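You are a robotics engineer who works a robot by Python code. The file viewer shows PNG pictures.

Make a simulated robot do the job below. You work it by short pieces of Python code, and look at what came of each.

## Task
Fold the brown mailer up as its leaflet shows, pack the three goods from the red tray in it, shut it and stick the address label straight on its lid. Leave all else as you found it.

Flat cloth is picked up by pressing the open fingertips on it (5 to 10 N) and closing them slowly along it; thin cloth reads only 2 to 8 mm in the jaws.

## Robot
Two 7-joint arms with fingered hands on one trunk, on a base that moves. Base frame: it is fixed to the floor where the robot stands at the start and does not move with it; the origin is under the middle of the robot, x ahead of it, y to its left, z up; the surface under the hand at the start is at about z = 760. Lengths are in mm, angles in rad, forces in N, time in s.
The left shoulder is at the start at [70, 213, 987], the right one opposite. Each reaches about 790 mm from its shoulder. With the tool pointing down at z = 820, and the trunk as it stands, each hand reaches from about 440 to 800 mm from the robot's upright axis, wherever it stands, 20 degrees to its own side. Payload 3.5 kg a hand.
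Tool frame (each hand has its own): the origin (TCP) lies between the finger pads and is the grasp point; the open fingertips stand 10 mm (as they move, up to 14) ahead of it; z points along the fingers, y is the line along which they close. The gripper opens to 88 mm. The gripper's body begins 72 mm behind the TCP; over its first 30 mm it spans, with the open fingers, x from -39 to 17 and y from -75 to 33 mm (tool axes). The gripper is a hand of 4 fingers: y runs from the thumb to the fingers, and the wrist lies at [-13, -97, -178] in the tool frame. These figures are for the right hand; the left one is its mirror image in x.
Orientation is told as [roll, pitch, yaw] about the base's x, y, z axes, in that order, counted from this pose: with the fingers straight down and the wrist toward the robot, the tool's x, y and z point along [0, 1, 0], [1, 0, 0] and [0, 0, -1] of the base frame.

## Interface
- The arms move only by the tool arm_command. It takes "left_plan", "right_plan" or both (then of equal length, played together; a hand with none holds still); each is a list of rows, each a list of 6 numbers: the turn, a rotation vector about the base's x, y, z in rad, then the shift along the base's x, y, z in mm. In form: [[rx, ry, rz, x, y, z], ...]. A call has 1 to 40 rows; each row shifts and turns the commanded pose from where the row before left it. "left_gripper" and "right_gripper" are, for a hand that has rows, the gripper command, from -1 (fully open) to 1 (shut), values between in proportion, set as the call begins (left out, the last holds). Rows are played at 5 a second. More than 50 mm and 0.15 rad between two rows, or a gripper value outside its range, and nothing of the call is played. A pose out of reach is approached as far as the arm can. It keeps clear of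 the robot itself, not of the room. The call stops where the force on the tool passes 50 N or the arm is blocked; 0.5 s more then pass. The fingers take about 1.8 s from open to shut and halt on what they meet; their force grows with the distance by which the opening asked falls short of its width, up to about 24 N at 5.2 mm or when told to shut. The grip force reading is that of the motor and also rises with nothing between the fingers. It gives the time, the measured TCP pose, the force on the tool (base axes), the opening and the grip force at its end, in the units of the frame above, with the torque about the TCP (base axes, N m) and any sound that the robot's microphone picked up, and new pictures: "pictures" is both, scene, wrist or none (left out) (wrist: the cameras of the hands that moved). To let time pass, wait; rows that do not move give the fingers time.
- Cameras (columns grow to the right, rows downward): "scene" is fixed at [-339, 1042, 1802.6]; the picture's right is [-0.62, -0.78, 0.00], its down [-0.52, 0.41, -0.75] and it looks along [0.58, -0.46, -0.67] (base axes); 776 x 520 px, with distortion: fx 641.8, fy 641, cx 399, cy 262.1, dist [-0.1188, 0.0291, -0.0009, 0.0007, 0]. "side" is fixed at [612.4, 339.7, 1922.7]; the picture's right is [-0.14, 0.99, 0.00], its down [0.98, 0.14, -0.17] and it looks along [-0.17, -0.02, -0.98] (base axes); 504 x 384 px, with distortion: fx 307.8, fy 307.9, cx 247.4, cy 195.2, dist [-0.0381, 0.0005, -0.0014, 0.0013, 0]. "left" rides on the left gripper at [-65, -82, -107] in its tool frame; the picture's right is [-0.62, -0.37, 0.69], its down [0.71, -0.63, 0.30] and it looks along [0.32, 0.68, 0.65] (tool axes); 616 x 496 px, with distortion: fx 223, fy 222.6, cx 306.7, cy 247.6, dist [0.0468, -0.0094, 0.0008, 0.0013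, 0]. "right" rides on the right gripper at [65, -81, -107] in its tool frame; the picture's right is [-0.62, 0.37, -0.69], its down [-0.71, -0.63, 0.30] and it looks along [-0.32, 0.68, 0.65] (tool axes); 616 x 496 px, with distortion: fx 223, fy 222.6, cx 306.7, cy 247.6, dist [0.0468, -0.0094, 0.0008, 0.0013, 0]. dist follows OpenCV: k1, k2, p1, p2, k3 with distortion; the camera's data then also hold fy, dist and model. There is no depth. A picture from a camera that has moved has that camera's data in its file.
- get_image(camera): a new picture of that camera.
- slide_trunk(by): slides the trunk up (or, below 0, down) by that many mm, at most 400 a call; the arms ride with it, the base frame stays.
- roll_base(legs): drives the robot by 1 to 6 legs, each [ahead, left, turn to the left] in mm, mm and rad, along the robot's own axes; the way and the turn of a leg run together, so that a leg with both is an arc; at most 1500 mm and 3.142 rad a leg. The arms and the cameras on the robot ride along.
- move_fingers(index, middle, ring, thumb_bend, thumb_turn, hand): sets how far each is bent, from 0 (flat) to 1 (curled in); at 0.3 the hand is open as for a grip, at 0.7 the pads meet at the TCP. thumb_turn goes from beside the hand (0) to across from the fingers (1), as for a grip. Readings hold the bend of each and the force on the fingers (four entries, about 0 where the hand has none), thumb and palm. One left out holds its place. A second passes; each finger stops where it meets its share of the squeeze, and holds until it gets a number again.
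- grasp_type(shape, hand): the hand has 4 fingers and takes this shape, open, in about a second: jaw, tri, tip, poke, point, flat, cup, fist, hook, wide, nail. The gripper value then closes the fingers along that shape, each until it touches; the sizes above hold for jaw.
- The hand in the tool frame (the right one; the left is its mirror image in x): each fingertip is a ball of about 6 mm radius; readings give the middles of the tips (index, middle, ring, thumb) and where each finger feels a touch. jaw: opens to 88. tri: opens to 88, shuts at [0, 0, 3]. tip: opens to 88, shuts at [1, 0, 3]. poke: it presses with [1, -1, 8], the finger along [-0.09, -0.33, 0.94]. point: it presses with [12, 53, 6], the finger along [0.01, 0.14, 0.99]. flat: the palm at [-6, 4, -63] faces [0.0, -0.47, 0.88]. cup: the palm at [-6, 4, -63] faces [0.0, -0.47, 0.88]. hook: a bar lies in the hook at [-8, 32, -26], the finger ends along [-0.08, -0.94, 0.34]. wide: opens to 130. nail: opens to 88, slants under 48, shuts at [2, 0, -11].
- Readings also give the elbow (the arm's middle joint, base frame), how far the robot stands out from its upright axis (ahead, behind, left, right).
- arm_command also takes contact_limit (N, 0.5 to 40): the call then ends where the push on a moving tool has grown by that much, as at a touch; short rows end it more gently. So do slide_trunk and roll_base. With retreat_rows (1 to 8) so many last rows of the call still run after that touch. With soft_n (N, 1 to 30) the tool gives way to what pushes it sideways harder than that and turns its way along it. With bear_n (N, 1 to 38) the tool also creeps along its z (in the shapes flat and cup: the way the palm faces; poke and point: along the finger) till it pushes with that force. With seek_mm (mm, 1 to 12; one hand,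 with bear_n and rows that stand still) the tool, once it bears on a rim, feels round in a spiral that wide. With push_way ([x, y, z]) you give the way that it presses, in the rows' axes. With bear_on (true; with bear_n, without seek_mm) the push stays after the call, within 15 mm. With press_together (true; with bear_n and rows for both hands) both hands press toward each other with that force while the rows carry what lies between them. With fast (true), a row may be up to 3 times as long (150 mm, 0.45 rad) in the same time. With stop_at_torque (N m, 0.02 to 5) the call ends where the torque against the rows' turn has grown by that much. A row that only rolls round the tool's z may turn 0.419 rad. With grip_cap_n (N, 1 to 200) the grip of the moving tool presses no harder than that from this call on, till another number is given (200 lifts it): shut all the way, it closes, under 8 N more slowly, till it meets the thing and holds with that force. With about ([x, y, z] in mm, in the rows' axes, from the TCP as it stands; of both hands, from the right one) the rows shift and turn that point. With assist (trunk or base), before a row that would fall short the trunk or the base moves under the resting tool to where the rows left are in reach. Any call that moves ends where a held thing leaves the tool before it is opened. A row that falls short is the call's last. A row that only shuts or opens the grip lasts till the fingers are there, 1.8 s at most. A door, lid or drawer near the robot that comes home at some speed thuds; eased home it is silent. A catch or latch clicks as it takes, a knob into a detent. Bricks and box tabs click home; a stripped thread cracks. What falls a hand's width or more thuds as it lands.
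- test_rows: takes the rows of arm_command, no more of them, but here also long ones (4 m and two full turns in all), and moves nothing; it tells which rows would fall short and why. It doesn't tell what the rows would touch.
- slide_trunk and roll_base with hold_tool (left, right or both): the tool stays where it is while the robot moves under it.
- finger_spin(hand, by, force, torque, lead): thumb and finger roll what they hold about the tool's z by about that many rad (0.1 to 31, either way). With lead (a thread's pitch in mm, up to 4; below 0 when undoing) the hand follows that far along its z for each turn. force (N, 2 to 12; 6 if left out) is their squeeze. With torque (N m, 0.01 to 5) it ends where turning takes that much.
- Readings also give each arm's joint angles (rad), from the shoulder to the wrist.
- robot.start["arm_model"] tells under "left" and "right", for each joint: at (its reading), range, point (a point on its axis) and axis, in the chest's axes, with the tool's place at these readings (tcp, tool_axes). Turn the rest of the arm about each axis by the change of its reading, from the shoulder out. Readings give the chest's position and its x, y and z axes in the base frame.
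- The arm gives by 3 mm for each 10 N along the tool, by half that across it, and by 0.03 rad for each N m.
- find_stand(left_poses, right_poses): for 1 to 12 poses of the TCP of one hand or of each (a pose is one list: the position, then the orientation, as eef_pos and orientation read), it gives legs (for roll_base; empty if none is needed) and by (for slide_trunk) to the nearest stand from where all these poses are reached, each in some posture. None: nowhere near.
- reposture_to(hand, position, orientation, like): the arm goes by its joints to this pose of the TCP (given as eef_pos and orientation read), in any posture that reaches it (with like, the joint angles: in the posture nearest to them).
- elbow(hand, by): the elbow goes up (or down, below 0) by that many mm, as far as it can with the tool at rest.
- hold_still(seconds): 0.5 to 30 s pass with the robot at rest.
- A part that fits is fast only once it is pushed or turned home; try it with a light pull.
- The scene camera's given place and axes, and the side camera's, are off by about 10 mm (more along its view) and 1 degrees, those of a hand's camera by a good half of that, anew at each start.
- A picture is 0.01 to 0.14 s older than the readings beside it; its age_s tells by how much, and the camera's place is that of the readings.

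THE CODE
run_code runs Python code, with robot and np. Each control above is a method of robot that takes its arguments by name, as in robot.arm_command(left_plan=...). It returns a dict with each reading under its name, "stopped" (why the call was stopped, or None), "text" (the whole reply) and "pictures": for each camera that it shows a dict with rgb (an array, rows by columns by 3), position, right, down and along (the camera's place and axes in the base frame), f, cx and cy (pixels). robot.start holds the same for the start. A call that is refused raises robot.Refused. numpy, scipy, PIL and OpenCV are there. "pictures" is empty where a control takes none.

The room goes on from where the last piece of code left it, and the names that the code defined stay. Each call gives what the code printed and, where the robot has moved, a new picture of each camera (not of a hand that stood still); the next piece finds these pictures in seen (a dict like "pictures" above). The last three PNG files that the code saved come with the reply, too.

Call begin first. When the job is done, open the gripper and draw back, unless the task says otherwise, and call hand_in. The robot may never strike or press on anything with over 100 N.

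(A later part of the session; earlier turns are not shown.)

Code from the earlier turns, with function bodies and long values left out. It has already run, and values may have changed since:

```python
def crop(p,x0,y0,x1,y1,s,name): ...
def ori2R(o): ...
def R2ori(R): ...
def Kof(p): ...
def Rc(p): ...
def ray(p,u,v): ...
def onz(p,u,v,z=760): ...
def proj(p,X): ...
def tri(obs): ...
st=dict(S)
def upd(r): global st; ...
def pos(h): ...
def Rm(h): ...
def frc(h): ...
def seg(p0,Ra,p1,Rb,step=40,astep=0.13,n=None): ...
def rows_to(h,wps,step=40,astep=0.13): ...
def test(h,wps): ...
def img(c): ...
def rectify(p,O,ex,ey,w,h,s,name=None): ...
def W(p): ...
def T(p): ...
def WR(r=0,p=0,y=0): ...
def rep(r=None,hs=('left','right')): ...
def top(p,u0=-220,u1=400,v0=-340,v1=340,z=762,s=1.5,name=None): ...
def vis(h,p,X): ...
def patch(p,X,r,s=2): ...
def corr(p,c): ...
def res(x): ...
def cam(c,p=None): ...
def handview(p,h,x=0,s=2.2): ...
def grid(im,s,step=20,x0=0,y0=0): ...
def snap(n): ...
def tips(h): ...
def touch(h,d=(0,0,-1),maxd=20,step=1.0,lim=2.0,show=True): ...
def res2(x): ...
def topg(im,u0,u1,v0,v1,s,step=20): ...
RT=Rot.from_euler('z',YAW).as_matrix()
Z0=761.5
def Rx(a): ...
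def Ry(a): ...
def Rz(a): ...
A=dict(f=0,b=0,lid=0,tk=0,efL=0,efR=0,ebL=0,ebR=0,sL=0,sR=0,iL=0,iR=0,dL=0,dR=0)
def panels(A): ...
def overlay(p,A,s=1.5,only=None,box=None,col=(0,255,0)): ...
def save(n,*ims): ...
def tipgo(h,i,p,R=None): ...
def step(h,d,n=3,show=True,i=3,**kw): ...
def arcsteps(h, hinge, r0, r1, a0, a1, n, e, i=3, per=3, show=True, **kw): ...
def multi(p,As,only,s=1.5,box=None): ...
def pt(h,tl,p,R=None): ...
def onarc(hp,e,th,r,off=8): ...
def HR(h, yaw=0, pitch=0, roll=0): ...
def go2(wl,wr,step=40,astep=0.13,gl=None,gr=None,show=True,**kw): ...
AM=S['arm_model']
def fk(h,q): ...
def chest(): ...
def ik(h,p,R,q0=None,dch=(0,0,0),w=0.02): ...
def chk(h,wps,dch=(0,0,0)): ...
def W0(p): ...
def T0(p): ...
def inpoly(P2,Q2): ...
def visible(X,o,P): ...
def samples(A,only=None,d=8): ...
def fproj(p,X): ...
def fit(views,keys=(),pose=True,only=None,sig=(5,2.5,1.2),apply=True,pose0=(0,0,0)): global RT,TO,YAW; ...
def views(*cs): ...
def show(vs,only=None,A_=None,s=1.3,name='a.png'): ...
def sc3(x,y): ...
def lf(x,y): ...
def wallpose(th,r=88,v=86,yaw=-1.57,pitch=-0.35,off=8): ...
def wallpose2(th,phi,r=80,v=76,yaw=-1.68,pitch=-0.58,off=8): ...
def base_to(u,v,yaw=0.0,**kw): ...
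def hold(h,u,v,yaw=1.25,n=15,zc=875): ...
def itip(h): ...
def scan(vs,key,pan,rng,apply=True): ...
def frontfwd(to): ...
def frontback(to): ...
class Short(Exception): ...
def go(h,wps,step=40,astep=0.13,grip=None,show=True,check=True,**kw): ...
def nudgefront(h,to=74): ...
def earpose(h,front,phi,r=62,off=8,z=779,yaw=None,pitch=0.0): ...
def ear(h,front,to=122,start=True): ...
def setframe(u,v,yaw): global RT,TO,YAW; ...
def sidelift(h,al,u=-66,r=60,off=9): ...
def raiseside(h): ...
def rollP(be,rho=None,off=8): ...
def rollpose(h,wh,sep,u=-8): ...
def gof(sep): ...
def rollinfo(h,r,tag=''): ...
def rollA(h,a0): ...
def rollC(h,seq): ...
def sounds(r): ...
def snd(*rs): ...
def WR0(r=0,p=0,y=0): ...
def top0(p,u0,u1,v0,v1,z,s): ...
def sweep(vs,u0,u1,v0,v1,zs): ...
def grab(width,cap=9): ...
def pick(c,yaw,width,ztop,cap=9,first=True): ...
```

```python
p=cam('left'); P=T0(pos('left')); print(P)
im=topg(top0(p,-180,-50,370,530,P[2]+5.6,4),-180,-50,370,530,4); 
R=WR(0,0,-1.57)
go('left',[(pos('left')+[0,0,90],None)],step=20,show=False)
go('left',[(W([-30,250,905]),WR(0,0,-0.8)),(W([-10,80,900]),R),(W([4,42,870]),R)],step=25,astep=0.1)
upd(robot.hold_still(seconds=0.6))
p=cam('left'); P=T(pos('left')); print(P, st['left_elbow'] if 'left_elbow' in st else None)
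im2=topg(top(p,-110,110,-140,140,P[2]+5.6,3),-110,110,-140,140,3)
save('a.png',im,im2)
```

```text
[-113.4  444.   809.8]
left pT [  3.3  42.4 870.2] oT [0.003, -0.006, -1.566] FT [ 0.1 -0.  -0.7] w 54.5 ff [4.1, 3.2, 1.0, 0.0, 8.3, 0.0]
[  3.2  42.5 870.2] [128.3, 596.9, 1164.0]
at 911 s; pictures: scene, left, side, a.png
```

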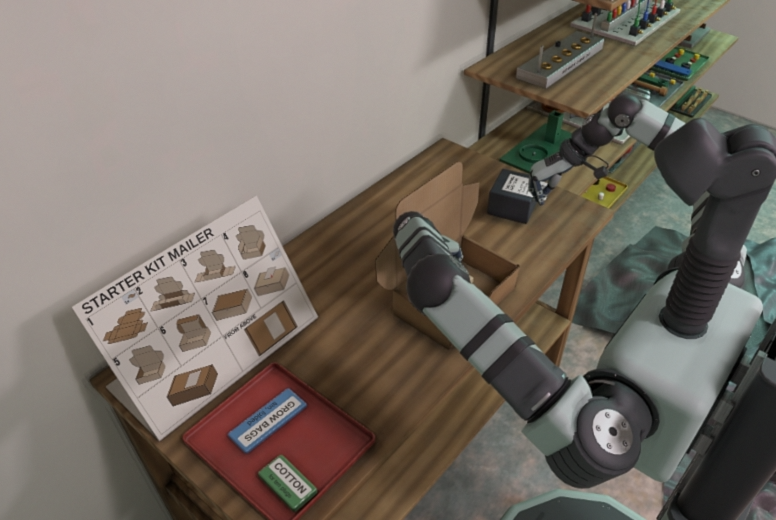

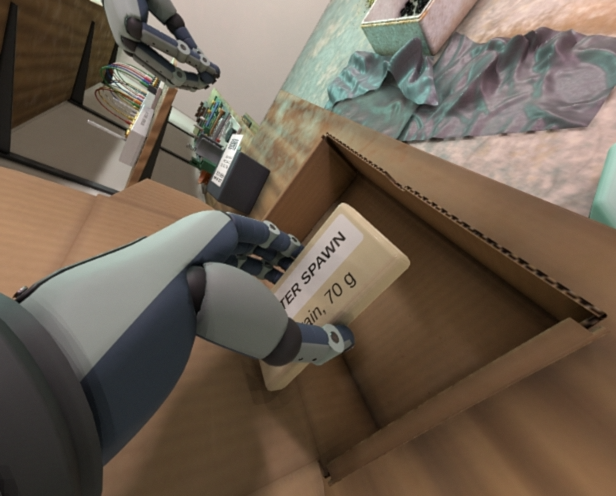

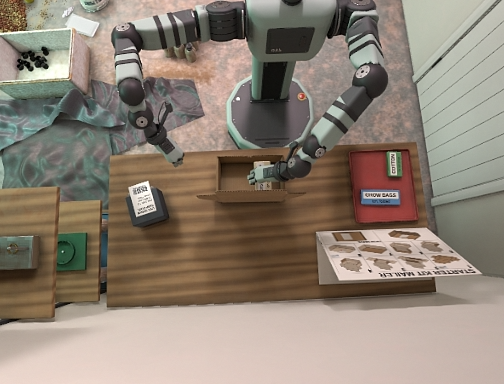

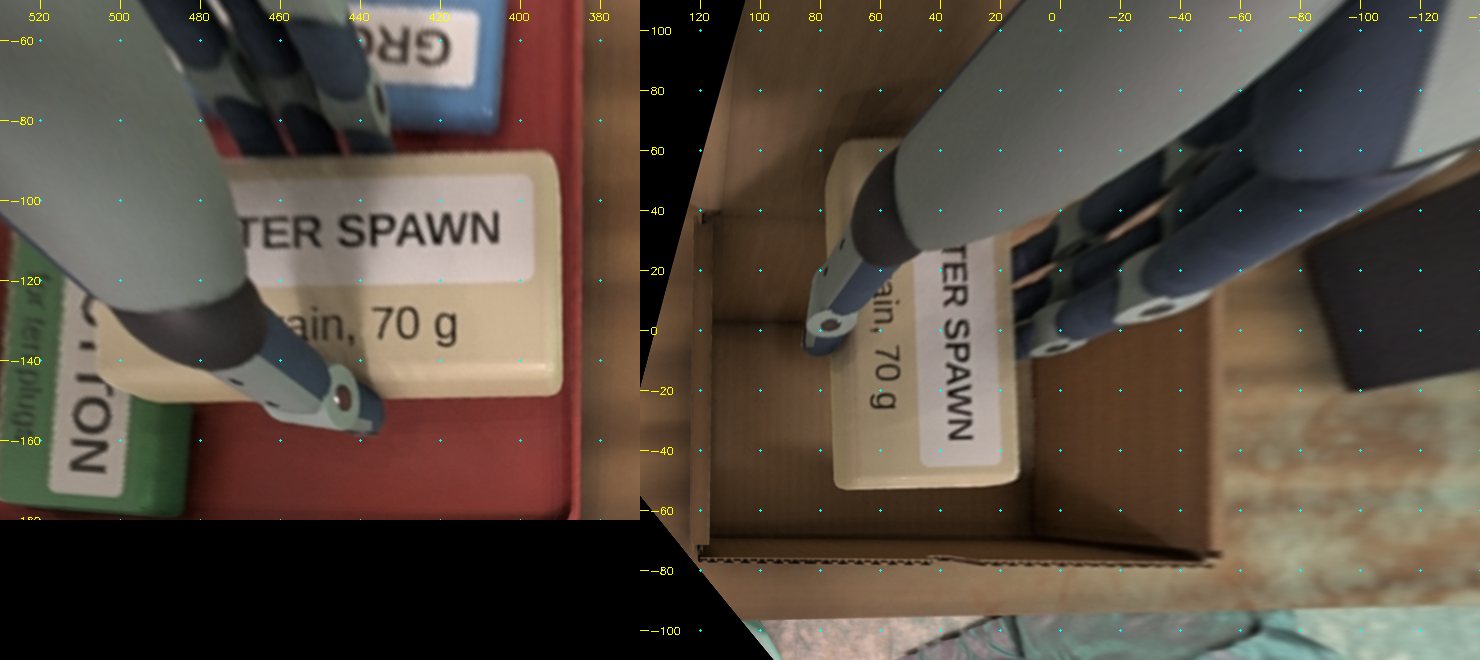

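```python
def place(u,v,yaw,zdown,width,h='left'):
    R=WR(0,0,yaw)
    r=go(h,[(W([u,v,zdown+12]),R)],step=5,contact_limit=4,show=False); print(T(pos(h)),r['stopped'],frc(h))
    if r['stopped']: return False
    r=touch(h,maxd=16,step=1.0,lim=1.5,show=False); print('down',T(pos(h)),r['stopped'],frc(h),st[h+'_finger forces'])
    return True
def release(width,h='left',zup=900):
    r=upd(robot.arm_command(**{h+'_plan':[[0,0,0,0,0,0.5]]+[[0]*6]*5,h+'_gripper':gof(width+12+10)})); print(st[h+'_gripper_width'],st[h+'_finger forces'],frc(h))
    p=T(pos(h)); go(h,[(W([p[0],p[1],p[2]+25]),None)],step=6,show=False);go(h,[(W([p[0]-5,p[1],zup]),None)],step=20)
if place(3,40,-1.57,773.5,59): release(57)
```

```text
[  2.6  42.  783.4] None [ 0.4 -0.4 -0.3]
down [  5.1  42.6 772.6] stopped in row 14 (left hand): the force on the tool changed by as much as was asked; the commanded pose now lies on the row's line, as far along as the tool got [ 0.4  0.3 -1.2] [3.8, 3.4, 1.4, 0.0, 8.7, 0.1]
67.8 [0.0, 0.0, 0.0, 0.0, 0.0, 0.0] [ 0.1 -0.5  0.3]
left pT [ -0.9  41.8 901.2] oT [-0.004, 0.003, -1.566] FT [-0.2 -0.3 -0.1] w 67.8 ff [0.1, 0.1, 0.0, 0.0, 0.0, 0.0]
at 926 s; pictures: scene, left, side
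```

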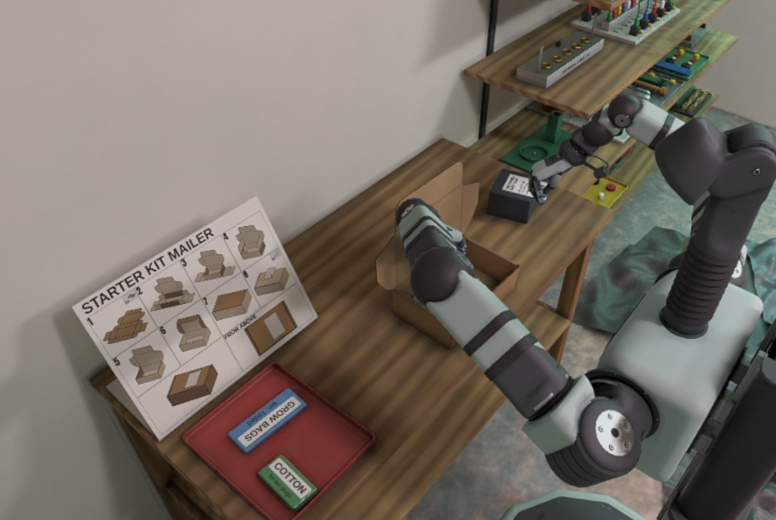

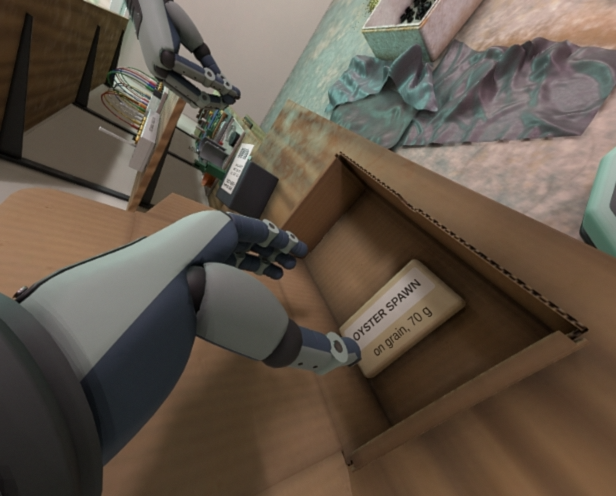

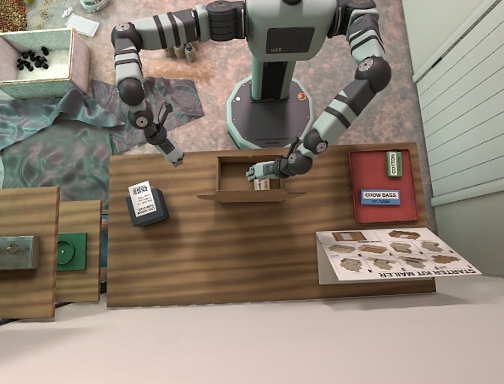

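```python
R=WR0(0,0,-1.64)
wps=[(W([-30,200,920]),WR(0,0,-1.4)),(W0([-120,558,900]),R),(W0([-124,558,772]),R)]
test('left',wps); chk('left',wps)
```

```text
every row is in reach
left fingertips at the last pose, as now bent (base frame): [[216.0, 813.0, 766.0], [231.0, 815.0, 767.0], [244.0, 815.0, 770.0], [212.0, 892.0, 767.0]]
left [-30. 200. 920.] err 0 0.00 [2.18, 0.52, 0.89, 1.67, 0.43, -0.59, -1.53] elbow [-238.8  472.5 1206.8]
left [-56.3 559.4 900. ] err 0 0.00 [2.26, 0.79, -0.03, 1.08, -0.43, -1.42, -1.8] elbow [-291.4  553.6 1180.2]
left [-60.3 559.3 772. ] err 0 0.00 [1.86, 0.8, 0.05, 0.94, -0.64, -1.24, -1.77] elbow [-263.   555.1 1100.3]
at 929 s; pictures: scene, side
```

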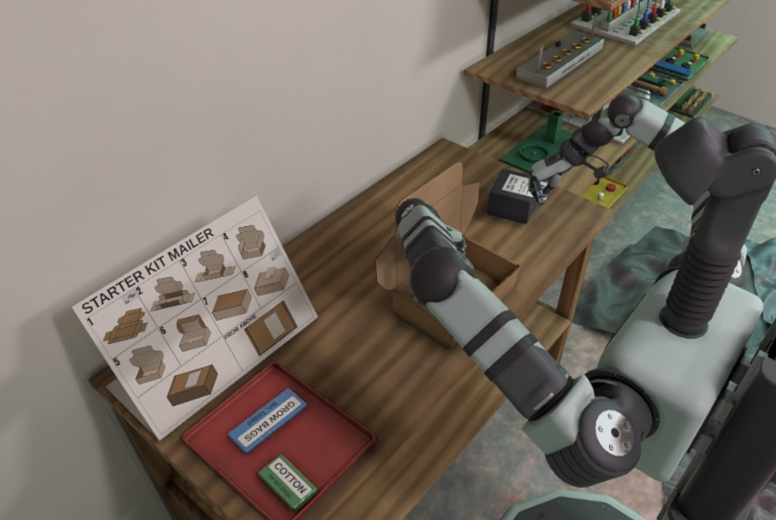

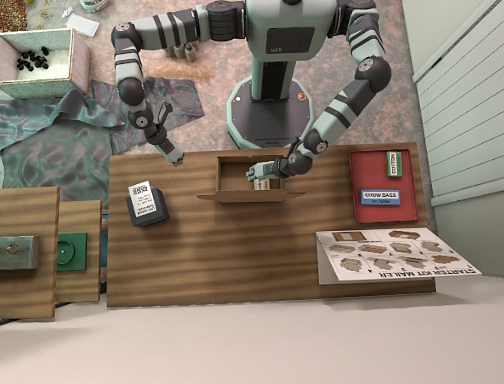

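```python
go('left',[wps[0],wps[1],(W0([-124,558,820]),R)],step=30,grip=gof(80))
upd(robot.hold_still(seconds=0.6))
p=cam('left'); P=T0(pos('left')); print(P)
im=topg(top0(p,-200,60,390,640,779,3.5),-200,60,390,640,3.5); save('a.png',im)
```

```text
left pT [-59.1 560.1 817.8] oT [0.002, -0.002, -1.619] FT [0.2 0.3 0.7] w 68.0 ff [0.0, 0.0, 0.0, 0.1, 0.0, 0.0]
[-122.8  558.8  818.1]
at 937 s; pictures: scene, left, side, a.png
```

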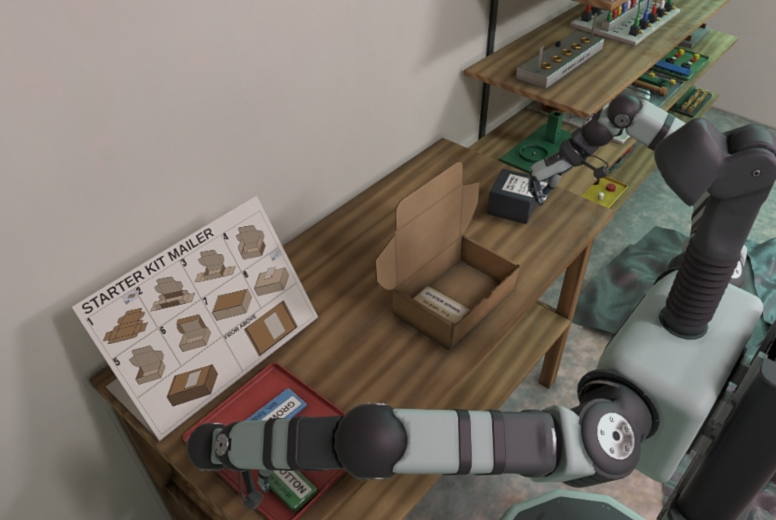

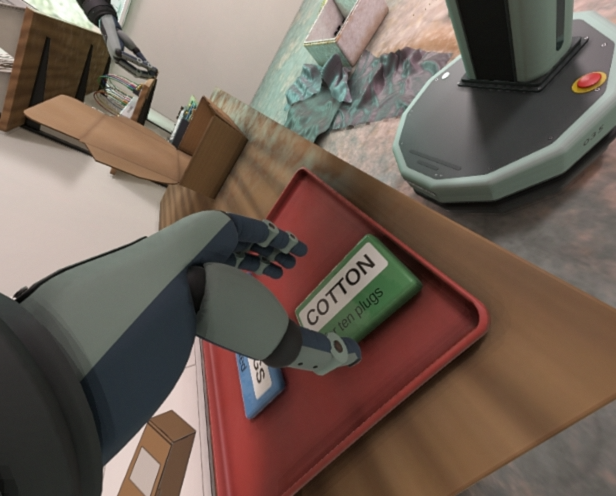

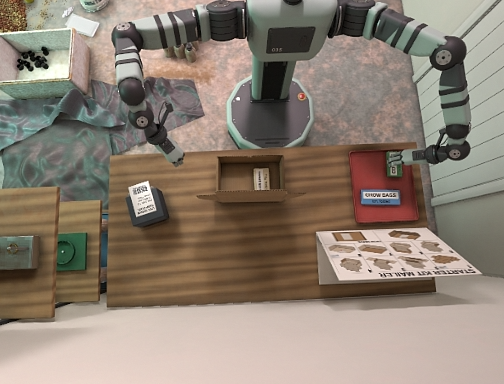

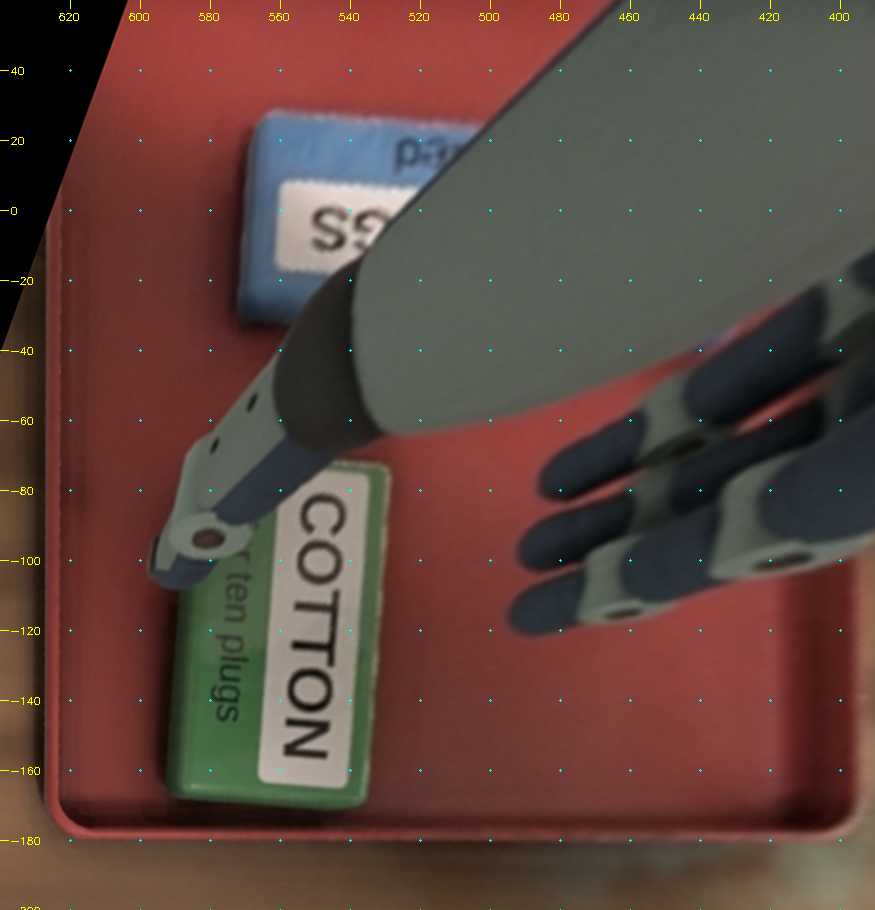

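```python
r=pick((-120,560.5),-1.635,55,779,first=False)
if T0(pos('left'))[2]<777: grab(55,cap=9)
```

```text
down [-125.1  559.4  774.1] True [0.0, 0.4, 0.0, 0.0, 0.0, 0.0] [array([-132.6,  520.2,  770.4]), array([-117.2,  518.8,  771.7]), array([-105.5,  517.9,  774.7]), array([-122.1,  598.5,  770.7])]
grip 51.2 [4.2, 3.3, 1.1, 0.0, 8.2, 0.0] [-0.3  0.5 -0.2]
lift 51.1 [4.2, 3.3, 1.1, 0.0, 8.6, 0.0] [-0.44, -0.05, -0.05]
at 951 s; pictures: scene, left, side
```

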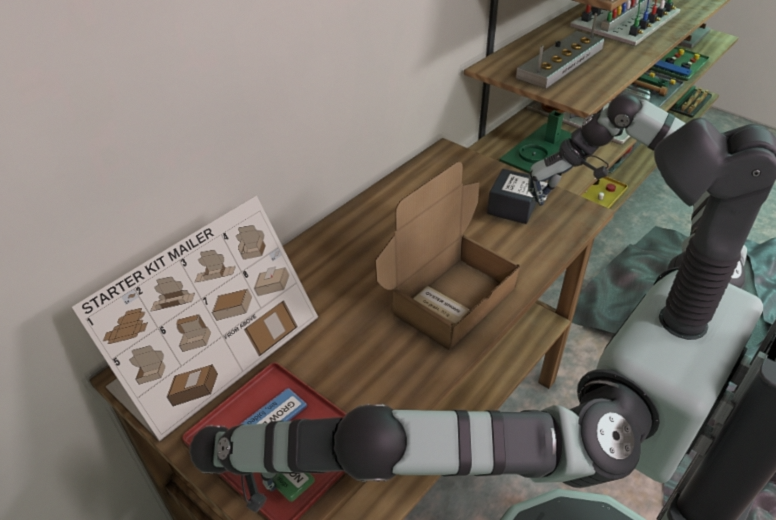

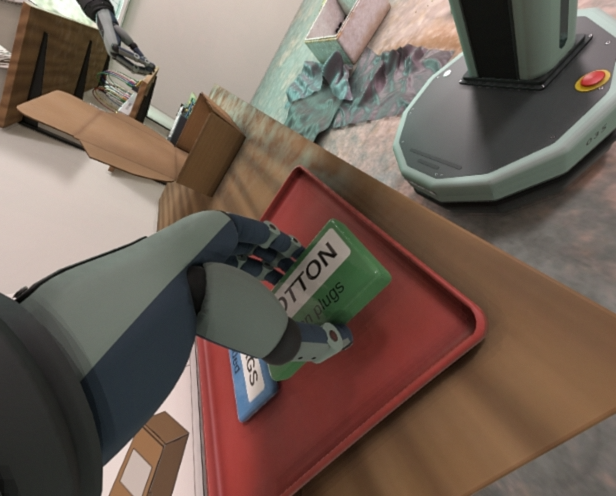

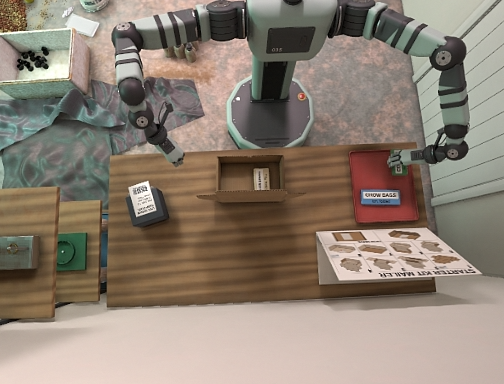

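```python
R=WR(0,0,-1.57)
go('left',[(pos('left')+[0,0,90],None)],step=20,show=False)
go('left',[(W([-30,250,905]),WR(0,0,-1.5)),(W([-10,60,900]),R),(W([0,-40,885]),R),(W([0,-42,850]),R)],step=25,astep=0.1)
upd(robot.hold_still(seconds=0.6))
print(st['left_gripper_width'])
if st['left_gripper_width']>45 and place(1,-43,-1.57,774,55): release(53)
```

```text
left pT [  1.5 -39.9 849.4] oT [-0.001, -0.002, -1.568] FT [-0.1 -0.3 -0.8] w 49.2 ff [4.1, 2.9, 0.9, 0.0, 7.9, 0.1]
49.2
[  1.4 -44.7 786. ] None [ 0.8 -0.4 -0.4]
down [ -0.3 -43.9 772.3] stopped in row 15 (left hand): the force on the tool changed by as much as was asked; the commanded pose now lies on the row's line, as far along as the tool got [-0.8 -0.1  1.4] [4.8, 3.4, 1.1, 0.0, 8.7, 0.1]
62.3 [0.0, 0.2, 0.0, 0.0, 0.0, 0.0] [-0.4 -0.1  0.1]
left pT [ -7.2 -45.9 899.4] oT [0.001, 0.008, -1.569] FT [ 0.   0.6 -0.3] w 62.3 ff [0.0, 0.0, 0.0, 0.1, 0.0, 0.0]
at 976 s; pictures: scene, left, side
```

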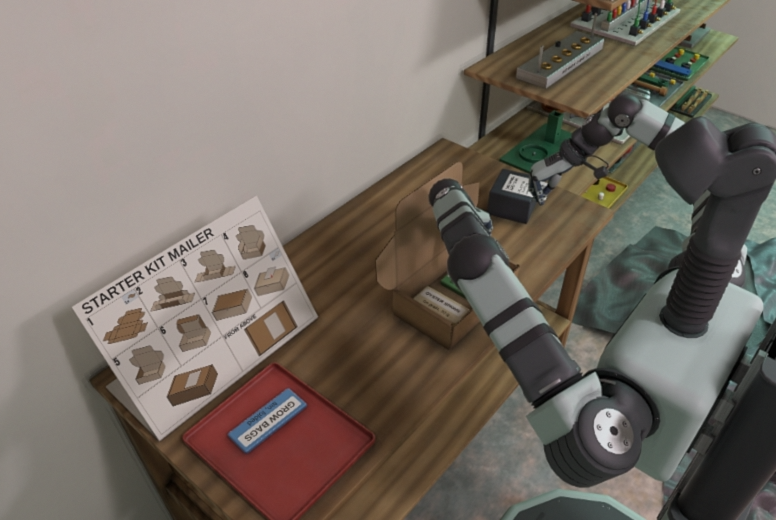

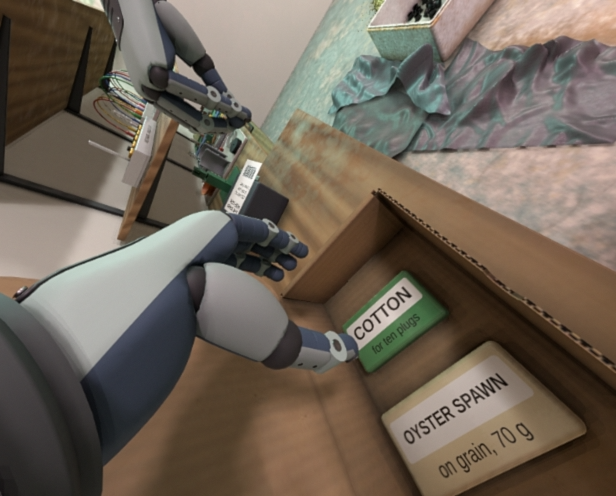

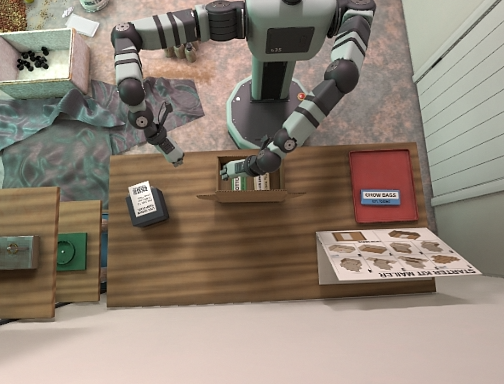

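```python
R=WR0(0,0,-0.06)
go('left',[(W([-30,150,925]),WR(0,0,-1.2)),(W0([-40,400,900]),R),(W0([2,484,870]),R),(W0([4,483,815]),R)],step=30,grip=gof(83))
upd(robot.hold_still(seconds=0.6))
p=cam('left'); P=T0(pos('left')); print(P)
im=topg(top0(p,-80,110,380,630,773,3.5),-80,110,380,630,3.5); save('a.png',im)
```

```text
left pT [ 71.5 486.8 815.7] oT [0.006, -0.006, -0.04] FT [-1.   0.3  0. ] w 70.0 ff [0.0, 0.1, 0.0, 0.0, 0.0, 0.0]
[  6.4 480.9 814.5]
at 984 s; pictures: scene, left, side, a.png
```

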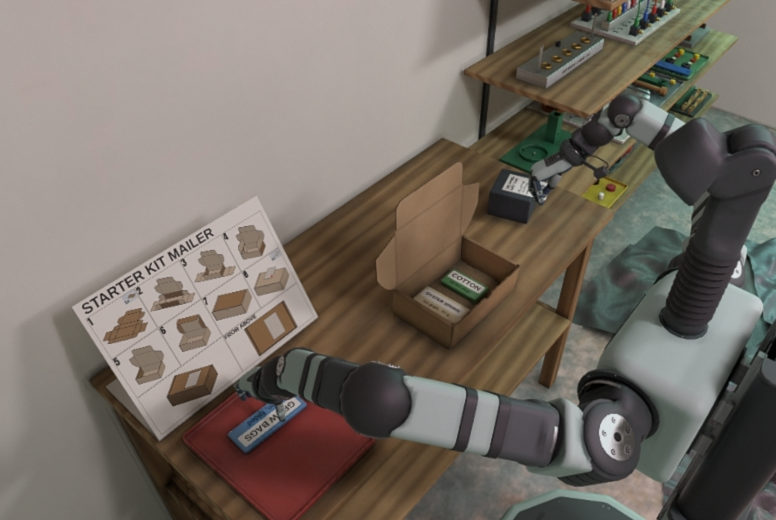

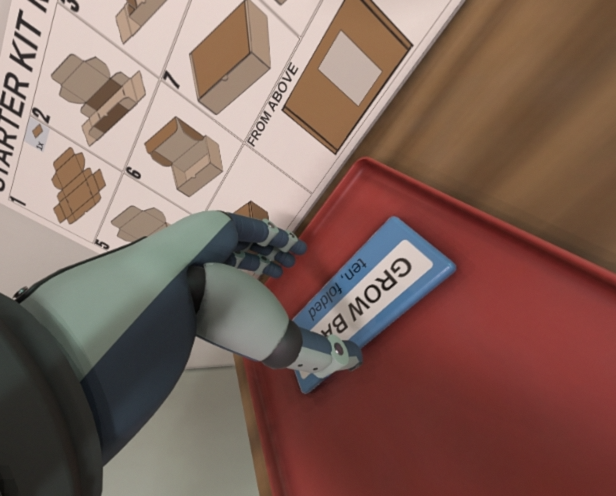

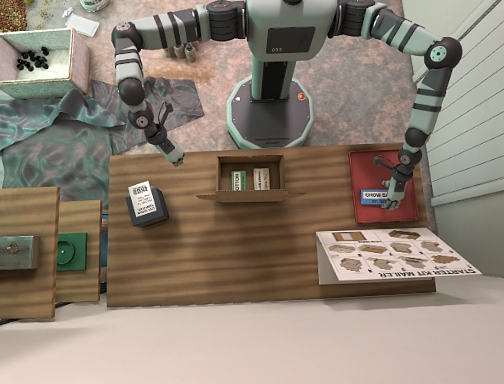

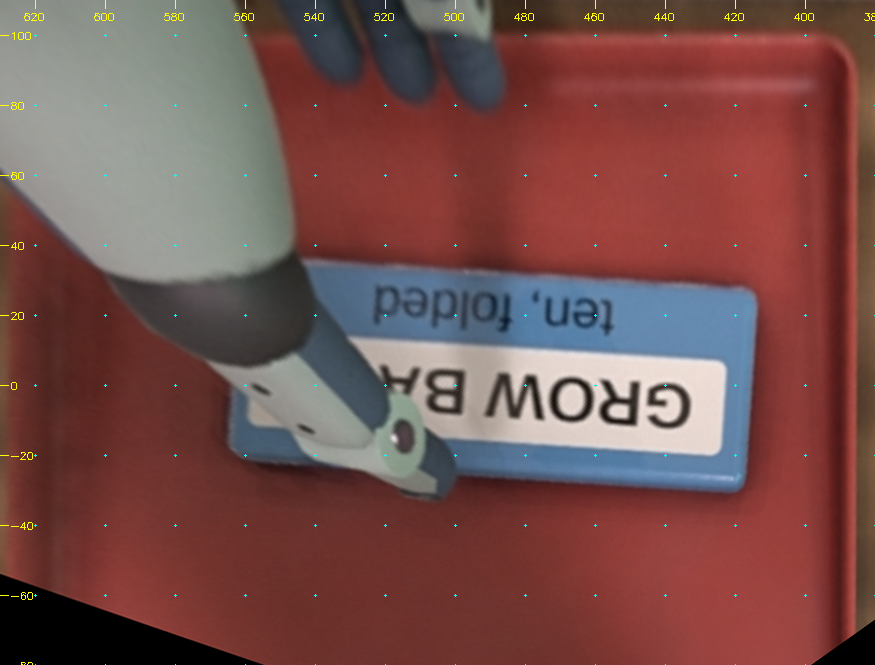

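```python
r=pick((3.5,489),-0.06,57,773,first=False)
if T0(pos('left'))[2]<777: grab(57,cap=8)
```

```text
down [  3.1 487.1 774.5] True [0.0, 0.7, 0.0, 0.0, 0.0, 0.0] [array([ 43.4, 480.2, 770.7]), array([ 44.1, 494.1, 771.5]), array([ 45.4, 507.9, 773.6]), array([-38.9, 490. , 772.5])]
grip 53.8 [3.7, 2.9, 1.4, 0.0, 7.6, 0.0] [0. 0. 0.]
lift 53.5 [3.5, 2.7, 1.6, 0.0, 7.6, 0.0] [-0.27, 0.45, -0.52]
at 998 s; pictures: scene, left, side
```

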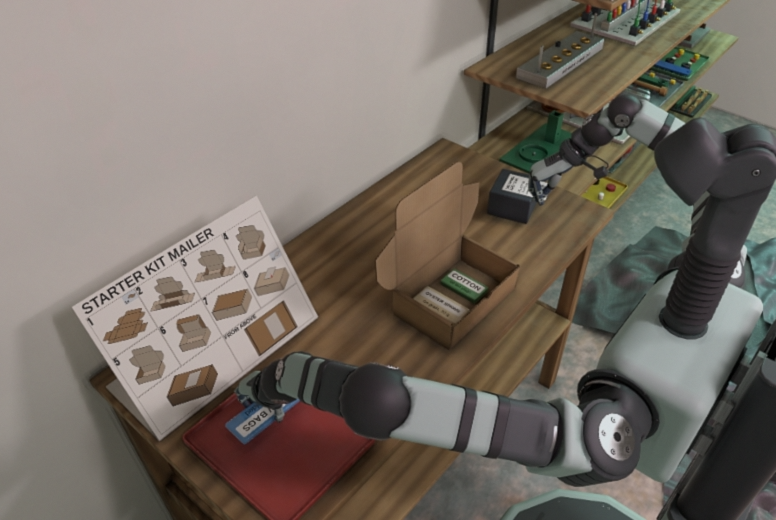

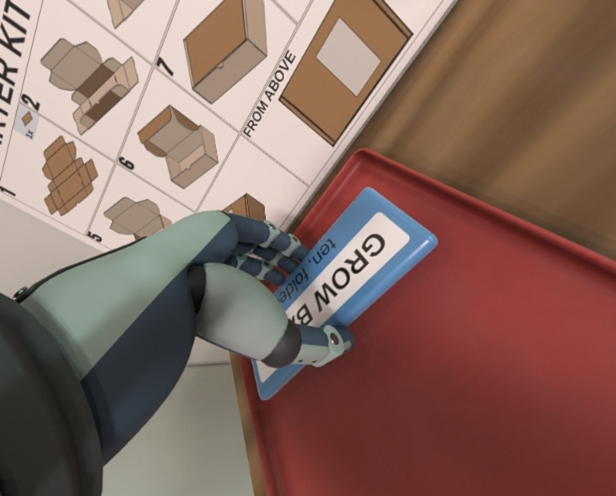

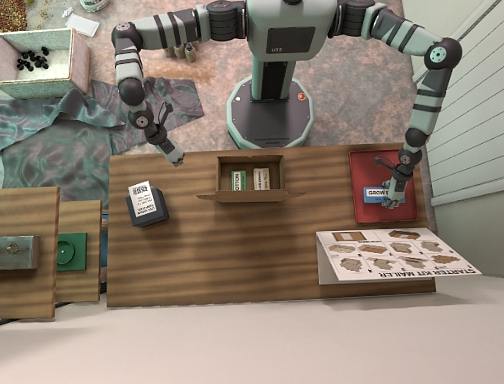

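```python
R=WR(0,0,0)
go('left',[(pos('left')+RT@[-25,0,80],None)],step=20,show=False)
go('left',[(W([-15,300,900]),R),(W([-10,60,900]),R),(W([-2,-4,885]),R),(W([0,-4,855]),R)],step=25,astep=0.1)
upd(robot.hold_still(seconds=0.6))
print(st['left_gripper_width'])
if st['left_gripper_width']>45 and place(1,-4,0,790,55): release(55)
```

```text
left pT [ -0.4  -2.5 856.7] oT [-0.004, -0.002, -0.003] FT [ 0.4 -0.3  0. ] w 54.0 ff [3.3, 2.5, 1.8, 0.0, 7.6, 0.0]
53.9
[  0.9  -3.  800.5] None [ 0.1 -0.2 -0.1]
down [  2.8  -2.7 788.4] stopped in row 16 (left hand): the force on the tool changed by as much as was asked; the commanded pose now lies on the row's line, as far along as the tool got [-0.3 -0.5  1. ] [3.8, 2.6, 1.2, 0.0, 7.5, 0.0]
64.5 [0.1, 0.0, 0.0, 0.0, 0.1, 0.0] [-0.2  0.7  0. ]
left pT [ -0.5   0.8 901.1] oT [0.006, 0.006, -0.003] FT [ 0.2  0.8 -0.3] w 64.5 ff [0.0, 0.0, 0.1, 0.0, 0.0, 0.0]
at 1021 s; pictures: scene, left, side
```

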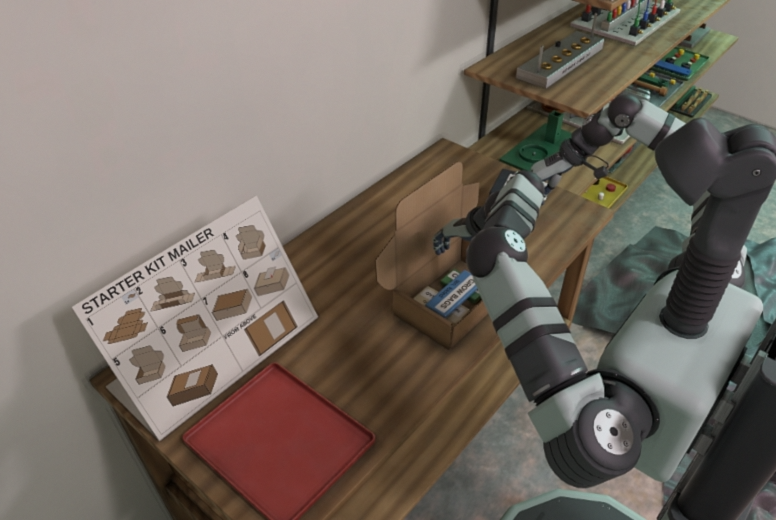

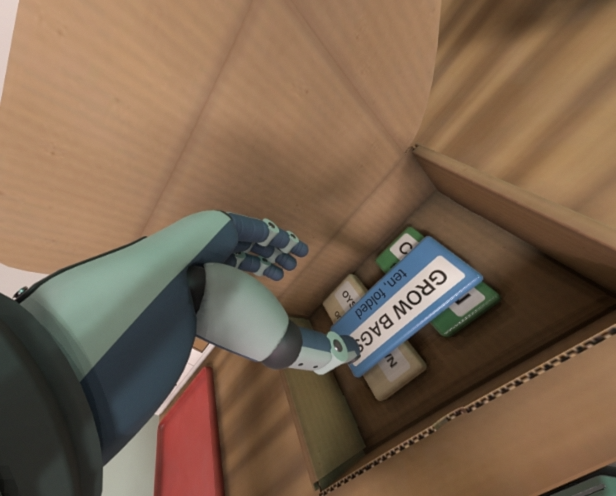

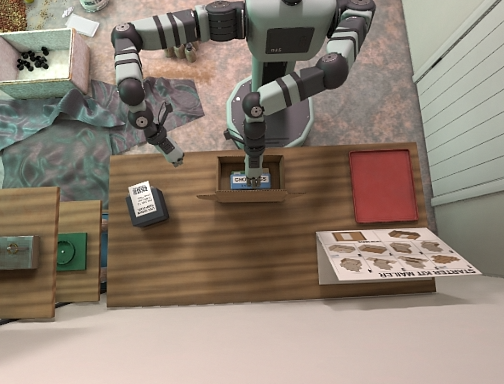

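```python
go('left',[(W([-50,20,925]),None),(W([-130,300,960]),WR(0,0,-0.3))],step=35,show=False)
go('right',[(W([-130,-100,960]),WR(0,0,0.3))],step=35,show=False)
r=base_to(-480,0); rep(r)
print(chest()[0],T(chest()[0]))
vs=views('left','right','scene','side')
show(vs)
```

```text
base [-482.4   -0.6    0. ] -0.002 None
left pT [-77.3 158.9 960.1] oT [-0.004, -0.007, -0.315] FT [ 0.5  0.7 -0.1] w 64.5 ff [0.0, 0.0, 0.1, 0.1, 0.0, 0.1]
right pT [ -81.2 -241.1  959.6] oT [-0.003, 0.001, 0.276] FT [-0.4 -0.3 -0.4] w 0.0 ff [0.1, 0.0, 0.0, 0.0, 0.0, 0.0]
[-102.8  230.3 1065.5] [-479.     0.6 1065.5]
at 1031 s; pictures: scene, right, left, side
```

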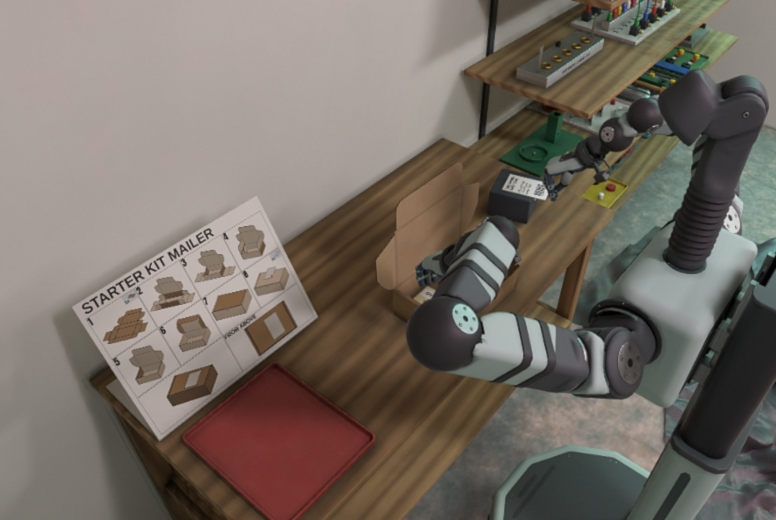

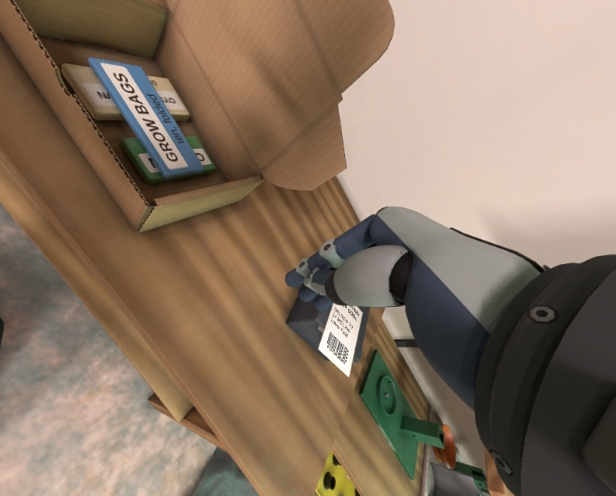

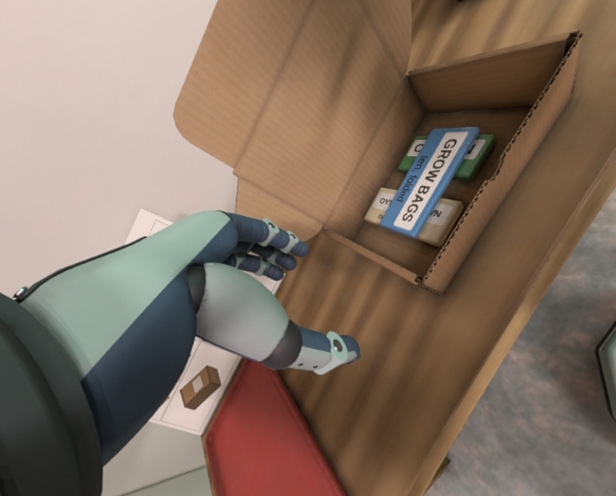

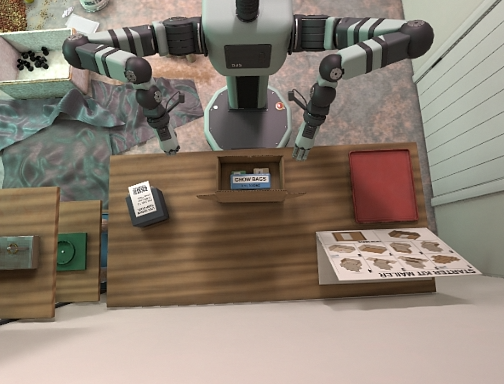

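```python
fit(vs[:3],keys=('f','b','lid','tk','dL','dR'),only=['f','b','lid','tk','dL','dR','brL','brR','sL','sR'],sig=(3,2,1.2))
show(vs[:3],only=['f','b','lid','tk','dL','dR','brL','brR','sL','sR'],name='m.png')
print(AM['left']['range'])
```

```text
fit du,dv -0.8 -0.6 dyaw -0.008 {'f': 87.8, 'b': 87.1, 'lid': 1.1, 'tk': 3.6, 'dL': 9.2, 'dR': 4.1} score 0.43
box in table frame [-78.4  -3.2] -0.032
[[-1.15192, 2.96706], [-0.40143, 2.56563], [-2.56563, 2.56563], [0.03491, 2.51327], [-1.46608, 1.46608], [-2.00713, 2.00713], [-3.00197, 3.00197]]
at 1031 s; pictures: none, as the robot has not moved
```

View m.png

```text
The path m.png is not an absolute path, it should start with `/`. Maybe you meant /m.png?
```

```python
import os; print(os.getcwd(), os.listdir('.')[:50])
show(vs[:3],only=['f','b','lid','tk','dL','dR','brL','brR','sL','sR'],name='m2.png')
```

```text
/workdir/runs/start0 ['now.json', '.link', '.new', 'a.png', '.mark', 'c.png', '.shown', 'printed.txt', 'pics', 'm.png', 'b.png']
at 1031 s; pictures: none, as the robot has not moved
```

View /workdir/runs/start0/m2.png

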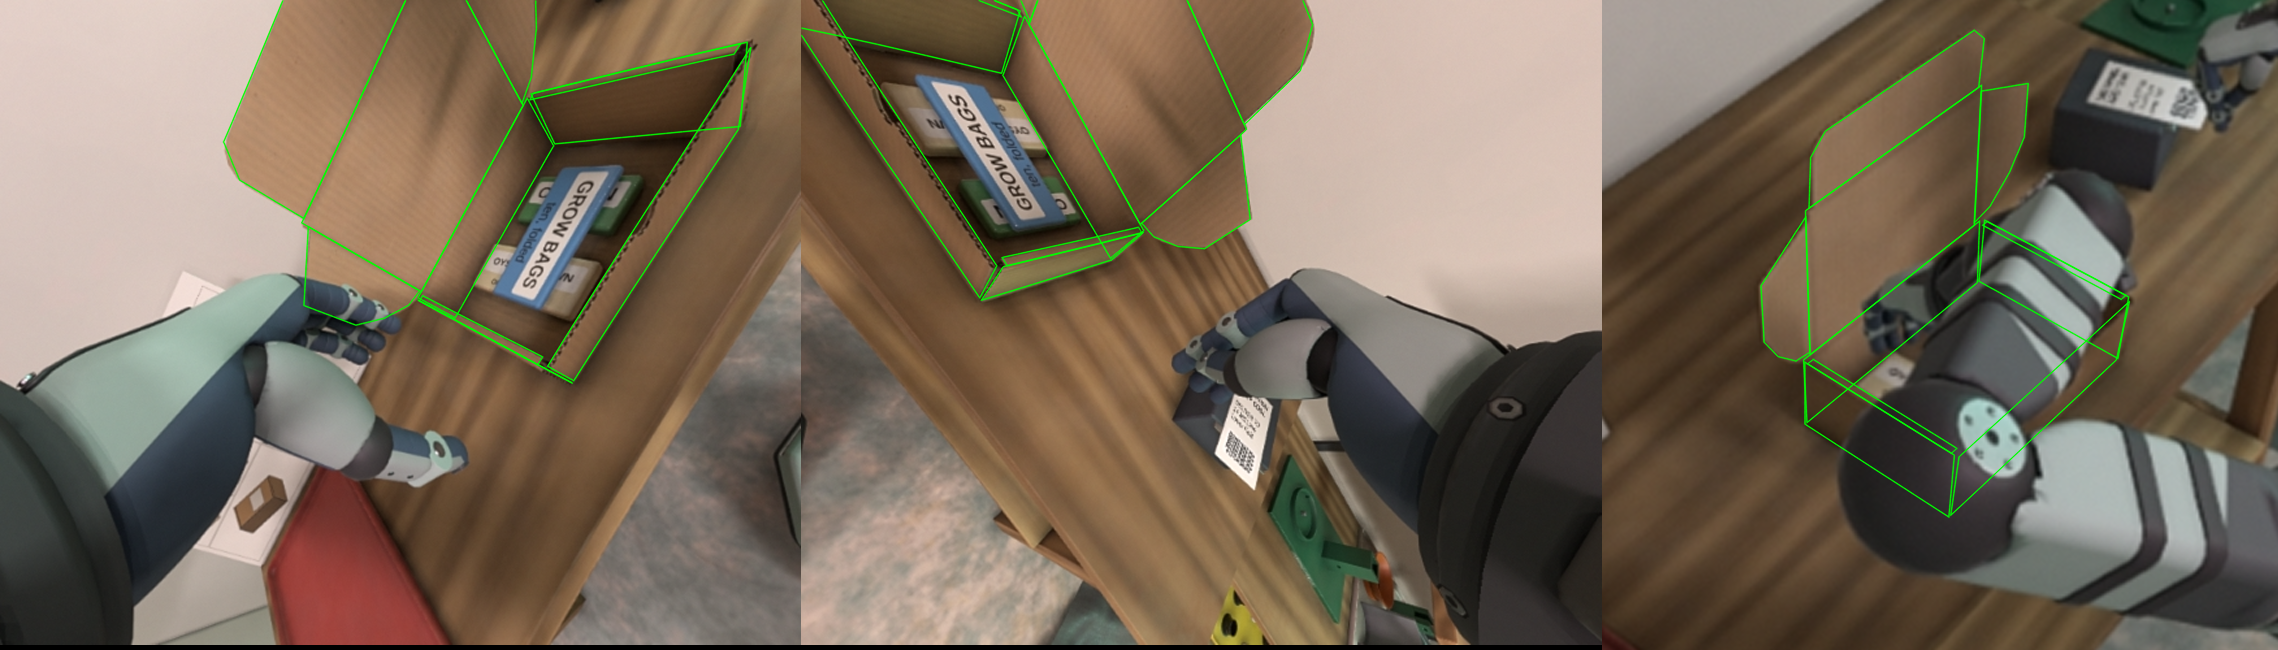

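```python
def sideR(h,ph,pitch=20):
    s=1 if h=='left' else -1; a=np.radians(ph); b=np.radians(pitch)
    y=np.array([np.cos(a),s*np.sin(a),0]); z=np.array([np.sin(a),-s*np.cos(a),0])*np.cos(b)+np.array([0,0,-np.sin(b)])
    return RT@np.c_[np.cross(y,z),y,z]
def lidframe(dl=0,A_=None):
    a=A_ or A; b=np.radians(a['b']); l=np.radians(a['b']+a['lid']+dl)
    o=np.array([78+73*np.cos(b),0,Z0+73*np.sin(b)]); es=np.array([np.cos(l),0,np.sin(l)]); ni=np.array([-np.sin(l),0,np.cos(l)])
    return o,es,ni   # hinge, along lid, inner normal
def dustpt(h,phi,s_=56,d=47,off=7.5,dl=None):
    s=1 if h=='left' else -1
    if dl is None: dl=np.interp(phi,[0,10,35,60,90,110,140],[0,3,10,10,3,-3,-10])
    o,es,ni=lidframe(dl); a=np.radians(phi); ev=np.array([0,s,0.])
    e=np.cos(a)*ev+np.sin(a)*ni; n=np.sin(a)*ev-np.cos(a)*ni
    return o+es*s_+ev*112+e*d+n*off
IX={'left':np.array([-5,49,2.]),'right':np.array([5,49,2.])}
def dustwp(h,phi,**k): return pt(h,IX[h],dustpt(h,phi,**k),sideR(h,np.interp(phi,[0,140],[0,22])))
for ph in (0,35,60,90,110,140): print(ph,dustpt('left',ph).round(1))
wl=[pt('left',IX['left'],[100,215,900],sideR('left',0)),dustwp('left',0,off=16)]+[dustwp('left',p) for p in (30,60,90,115,140)]
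test('left',wl); chk('left',wl)
wr=[(W([-82,-30,900]),WR(0,0,0)),(W([-82,-30,808]),WR(0,0,0))]
test('right',wr); chk('right',wr)
```

```text
0 [ 90.9 159.  890.1]
35 [ 53.  154.8 886.9]
60 [ 37.1 142.  884.6]
90 [ 33.5 119.5 889.4]
110 [ 39.7 103.  894.1]
140 [ 57.9  80.8 896.6]
every row is in reach
left fingertips at the last pose, as now bent (base frame): [[405.0, 389.0, 895.0], [402.0, 394.0, 881.0], [399.0, 401.0, 870.0], [337.0, 352.0, 891.0]]
left [ 51.  218.6 896. ] err 0 0.00 [1.68, 1.26, 1.03, 1.73, -0.12, -0.42, -0.38] elbow [-299.2  484.1 1063.3]
left [ 50.4 162.6 885.9] err 0 0.00 [1.65, 1.17, 1.01, 1.82, -0.18, -0.24, -0.38] elbow [-273.5  472.1 1062. ]
left [  9. 156. 884.] err 0 0.00 [1.66, 1.29, 0.96, 2.05, -0.18, -0.05, -0.45] elbow [-307.4  487.3 1059.4]
left [-11.9 137.5 880.5] err 0 0.00 [1.64, 1.3, 0.93, 2.2, -0.25, 0.15, -0.5] elbow [-311.8  488.8 1055.6]
left [-14.9 111.  885.4] err 0 0.00 [1.62, 1.23, 0.91, 2.29, -0.34, 0.38, -0.52] elbow [-290.6  480.2 1054.7]
left [ -5.8  87.1 890.8] err 0 0.00 [1.62, 1.1, 0.9, 2.31, -0.42, 0.57, -0.5] elbow [-259.   463.7 1055.9]
left [ 11.1  65.8 892.6] err 0 0.00 [1.62, 0.97, 0.91, 2.28, -0.47, 0.73, -0.47] elbow [-225.7  440.5 1057.2]
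every row is in reach
right fingertips at the last pose, as now bent (base frame): [[292.0, 272.0, 805.0], [295.0, 257.0, 805.0], [299.0, 245.0, 808.0], [302.0, 268.0, 809.0]]
right [-82. -30. 900.] err 0 0.00 [2.42, 0.08, 1.1, 2.29, 1.09, 0.13, 0.57] elbow [-204.8 -211.8 1279.5]
right [-82. -30. 808.] err 0 0.00 [2.18, -0.08, 0.93, 2.25, 1.07, 0.41, 0.66] elbow [-160.3 -169.2 1218.4]
at 1034 s; pictures: scene, side
```

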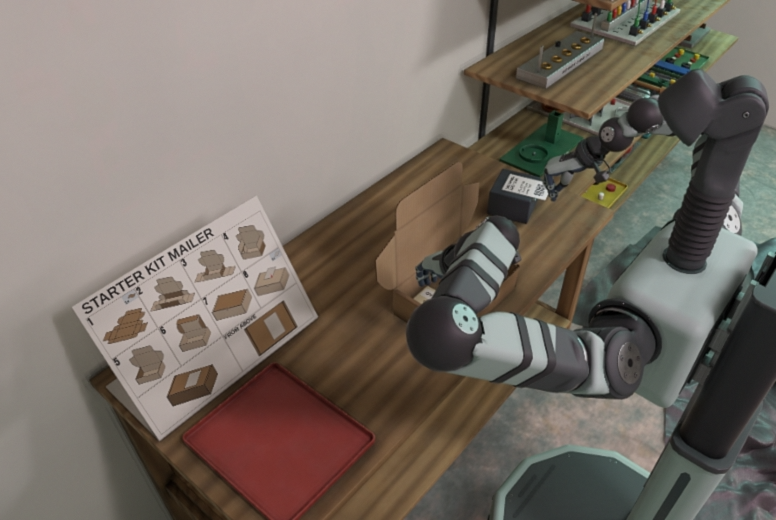

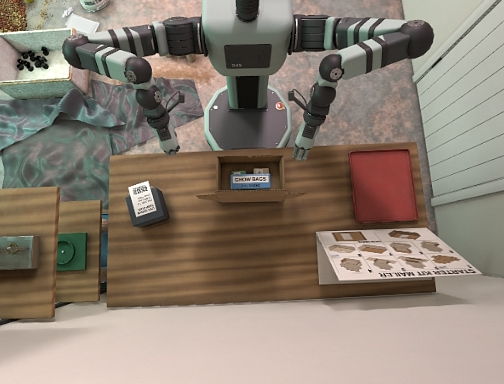

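```python
go('left',[(W([-40,250,940]),sideR('left',15,45)),pt('left',IX['left'],[100,225,900],sideR('left',0))],step=35,grip=-1,grip_cap_n=200)
go('right',[(W([-85,-120,930]),WR(0,0,0.1)),(W([-82,-35,880]),WR(0,0,0)),(W([-82,-35,850]),WR(0,0,0))],step=30,grip=gof(44))
upd(robot.hold_still(seconds=0.8))
go('left',[dustwp('left',0,off=16)],step=12,contact_limit=3)
vs=views('left','right','scene'); show(vs,only=['f','lid','dL','brL','brR']); print(tips('left'),tips('right'))
```

```text
left pT [ 50.6 225.8 897.2] oT [-1.224, -0.002, 0.005] FT [0.1 0.1 0.1] w 86.9 ff [0.0, 0.1, 0.0, 0.1, 0.0, 0.1]
right pT [-81.9 -34.9 849.6] oT [0.005, 0.006, 0.002] FT [-0.3  0.4  0.1] w 31.8 ff [0.0, 0.0, 0.0, 0.0, 0.0, 0.1]
left pT [ 49.4 164.1 883.2] oT [-1.223, 0.002, -0.003] FT [ 0.3  0.8 -0.2] w 86.9 ff [0.0, 0.1, 0.0, 0.0, 0.1, 0.1]
[[ 97.4 160.1 887.7]
 [ 99.3 164.1 873.7]
 [100.8 170.7 861.2]
 [ -1.  163.9 882.8]] [[ -60.6  -29.5  846.2]
 [ -60.3  -44.2  847.3]
 [ -59.1  -57.4  849.3]
 [-103.8  -34.6  848. ]]
at 1046 s; pictures: scene, right, left, side
```

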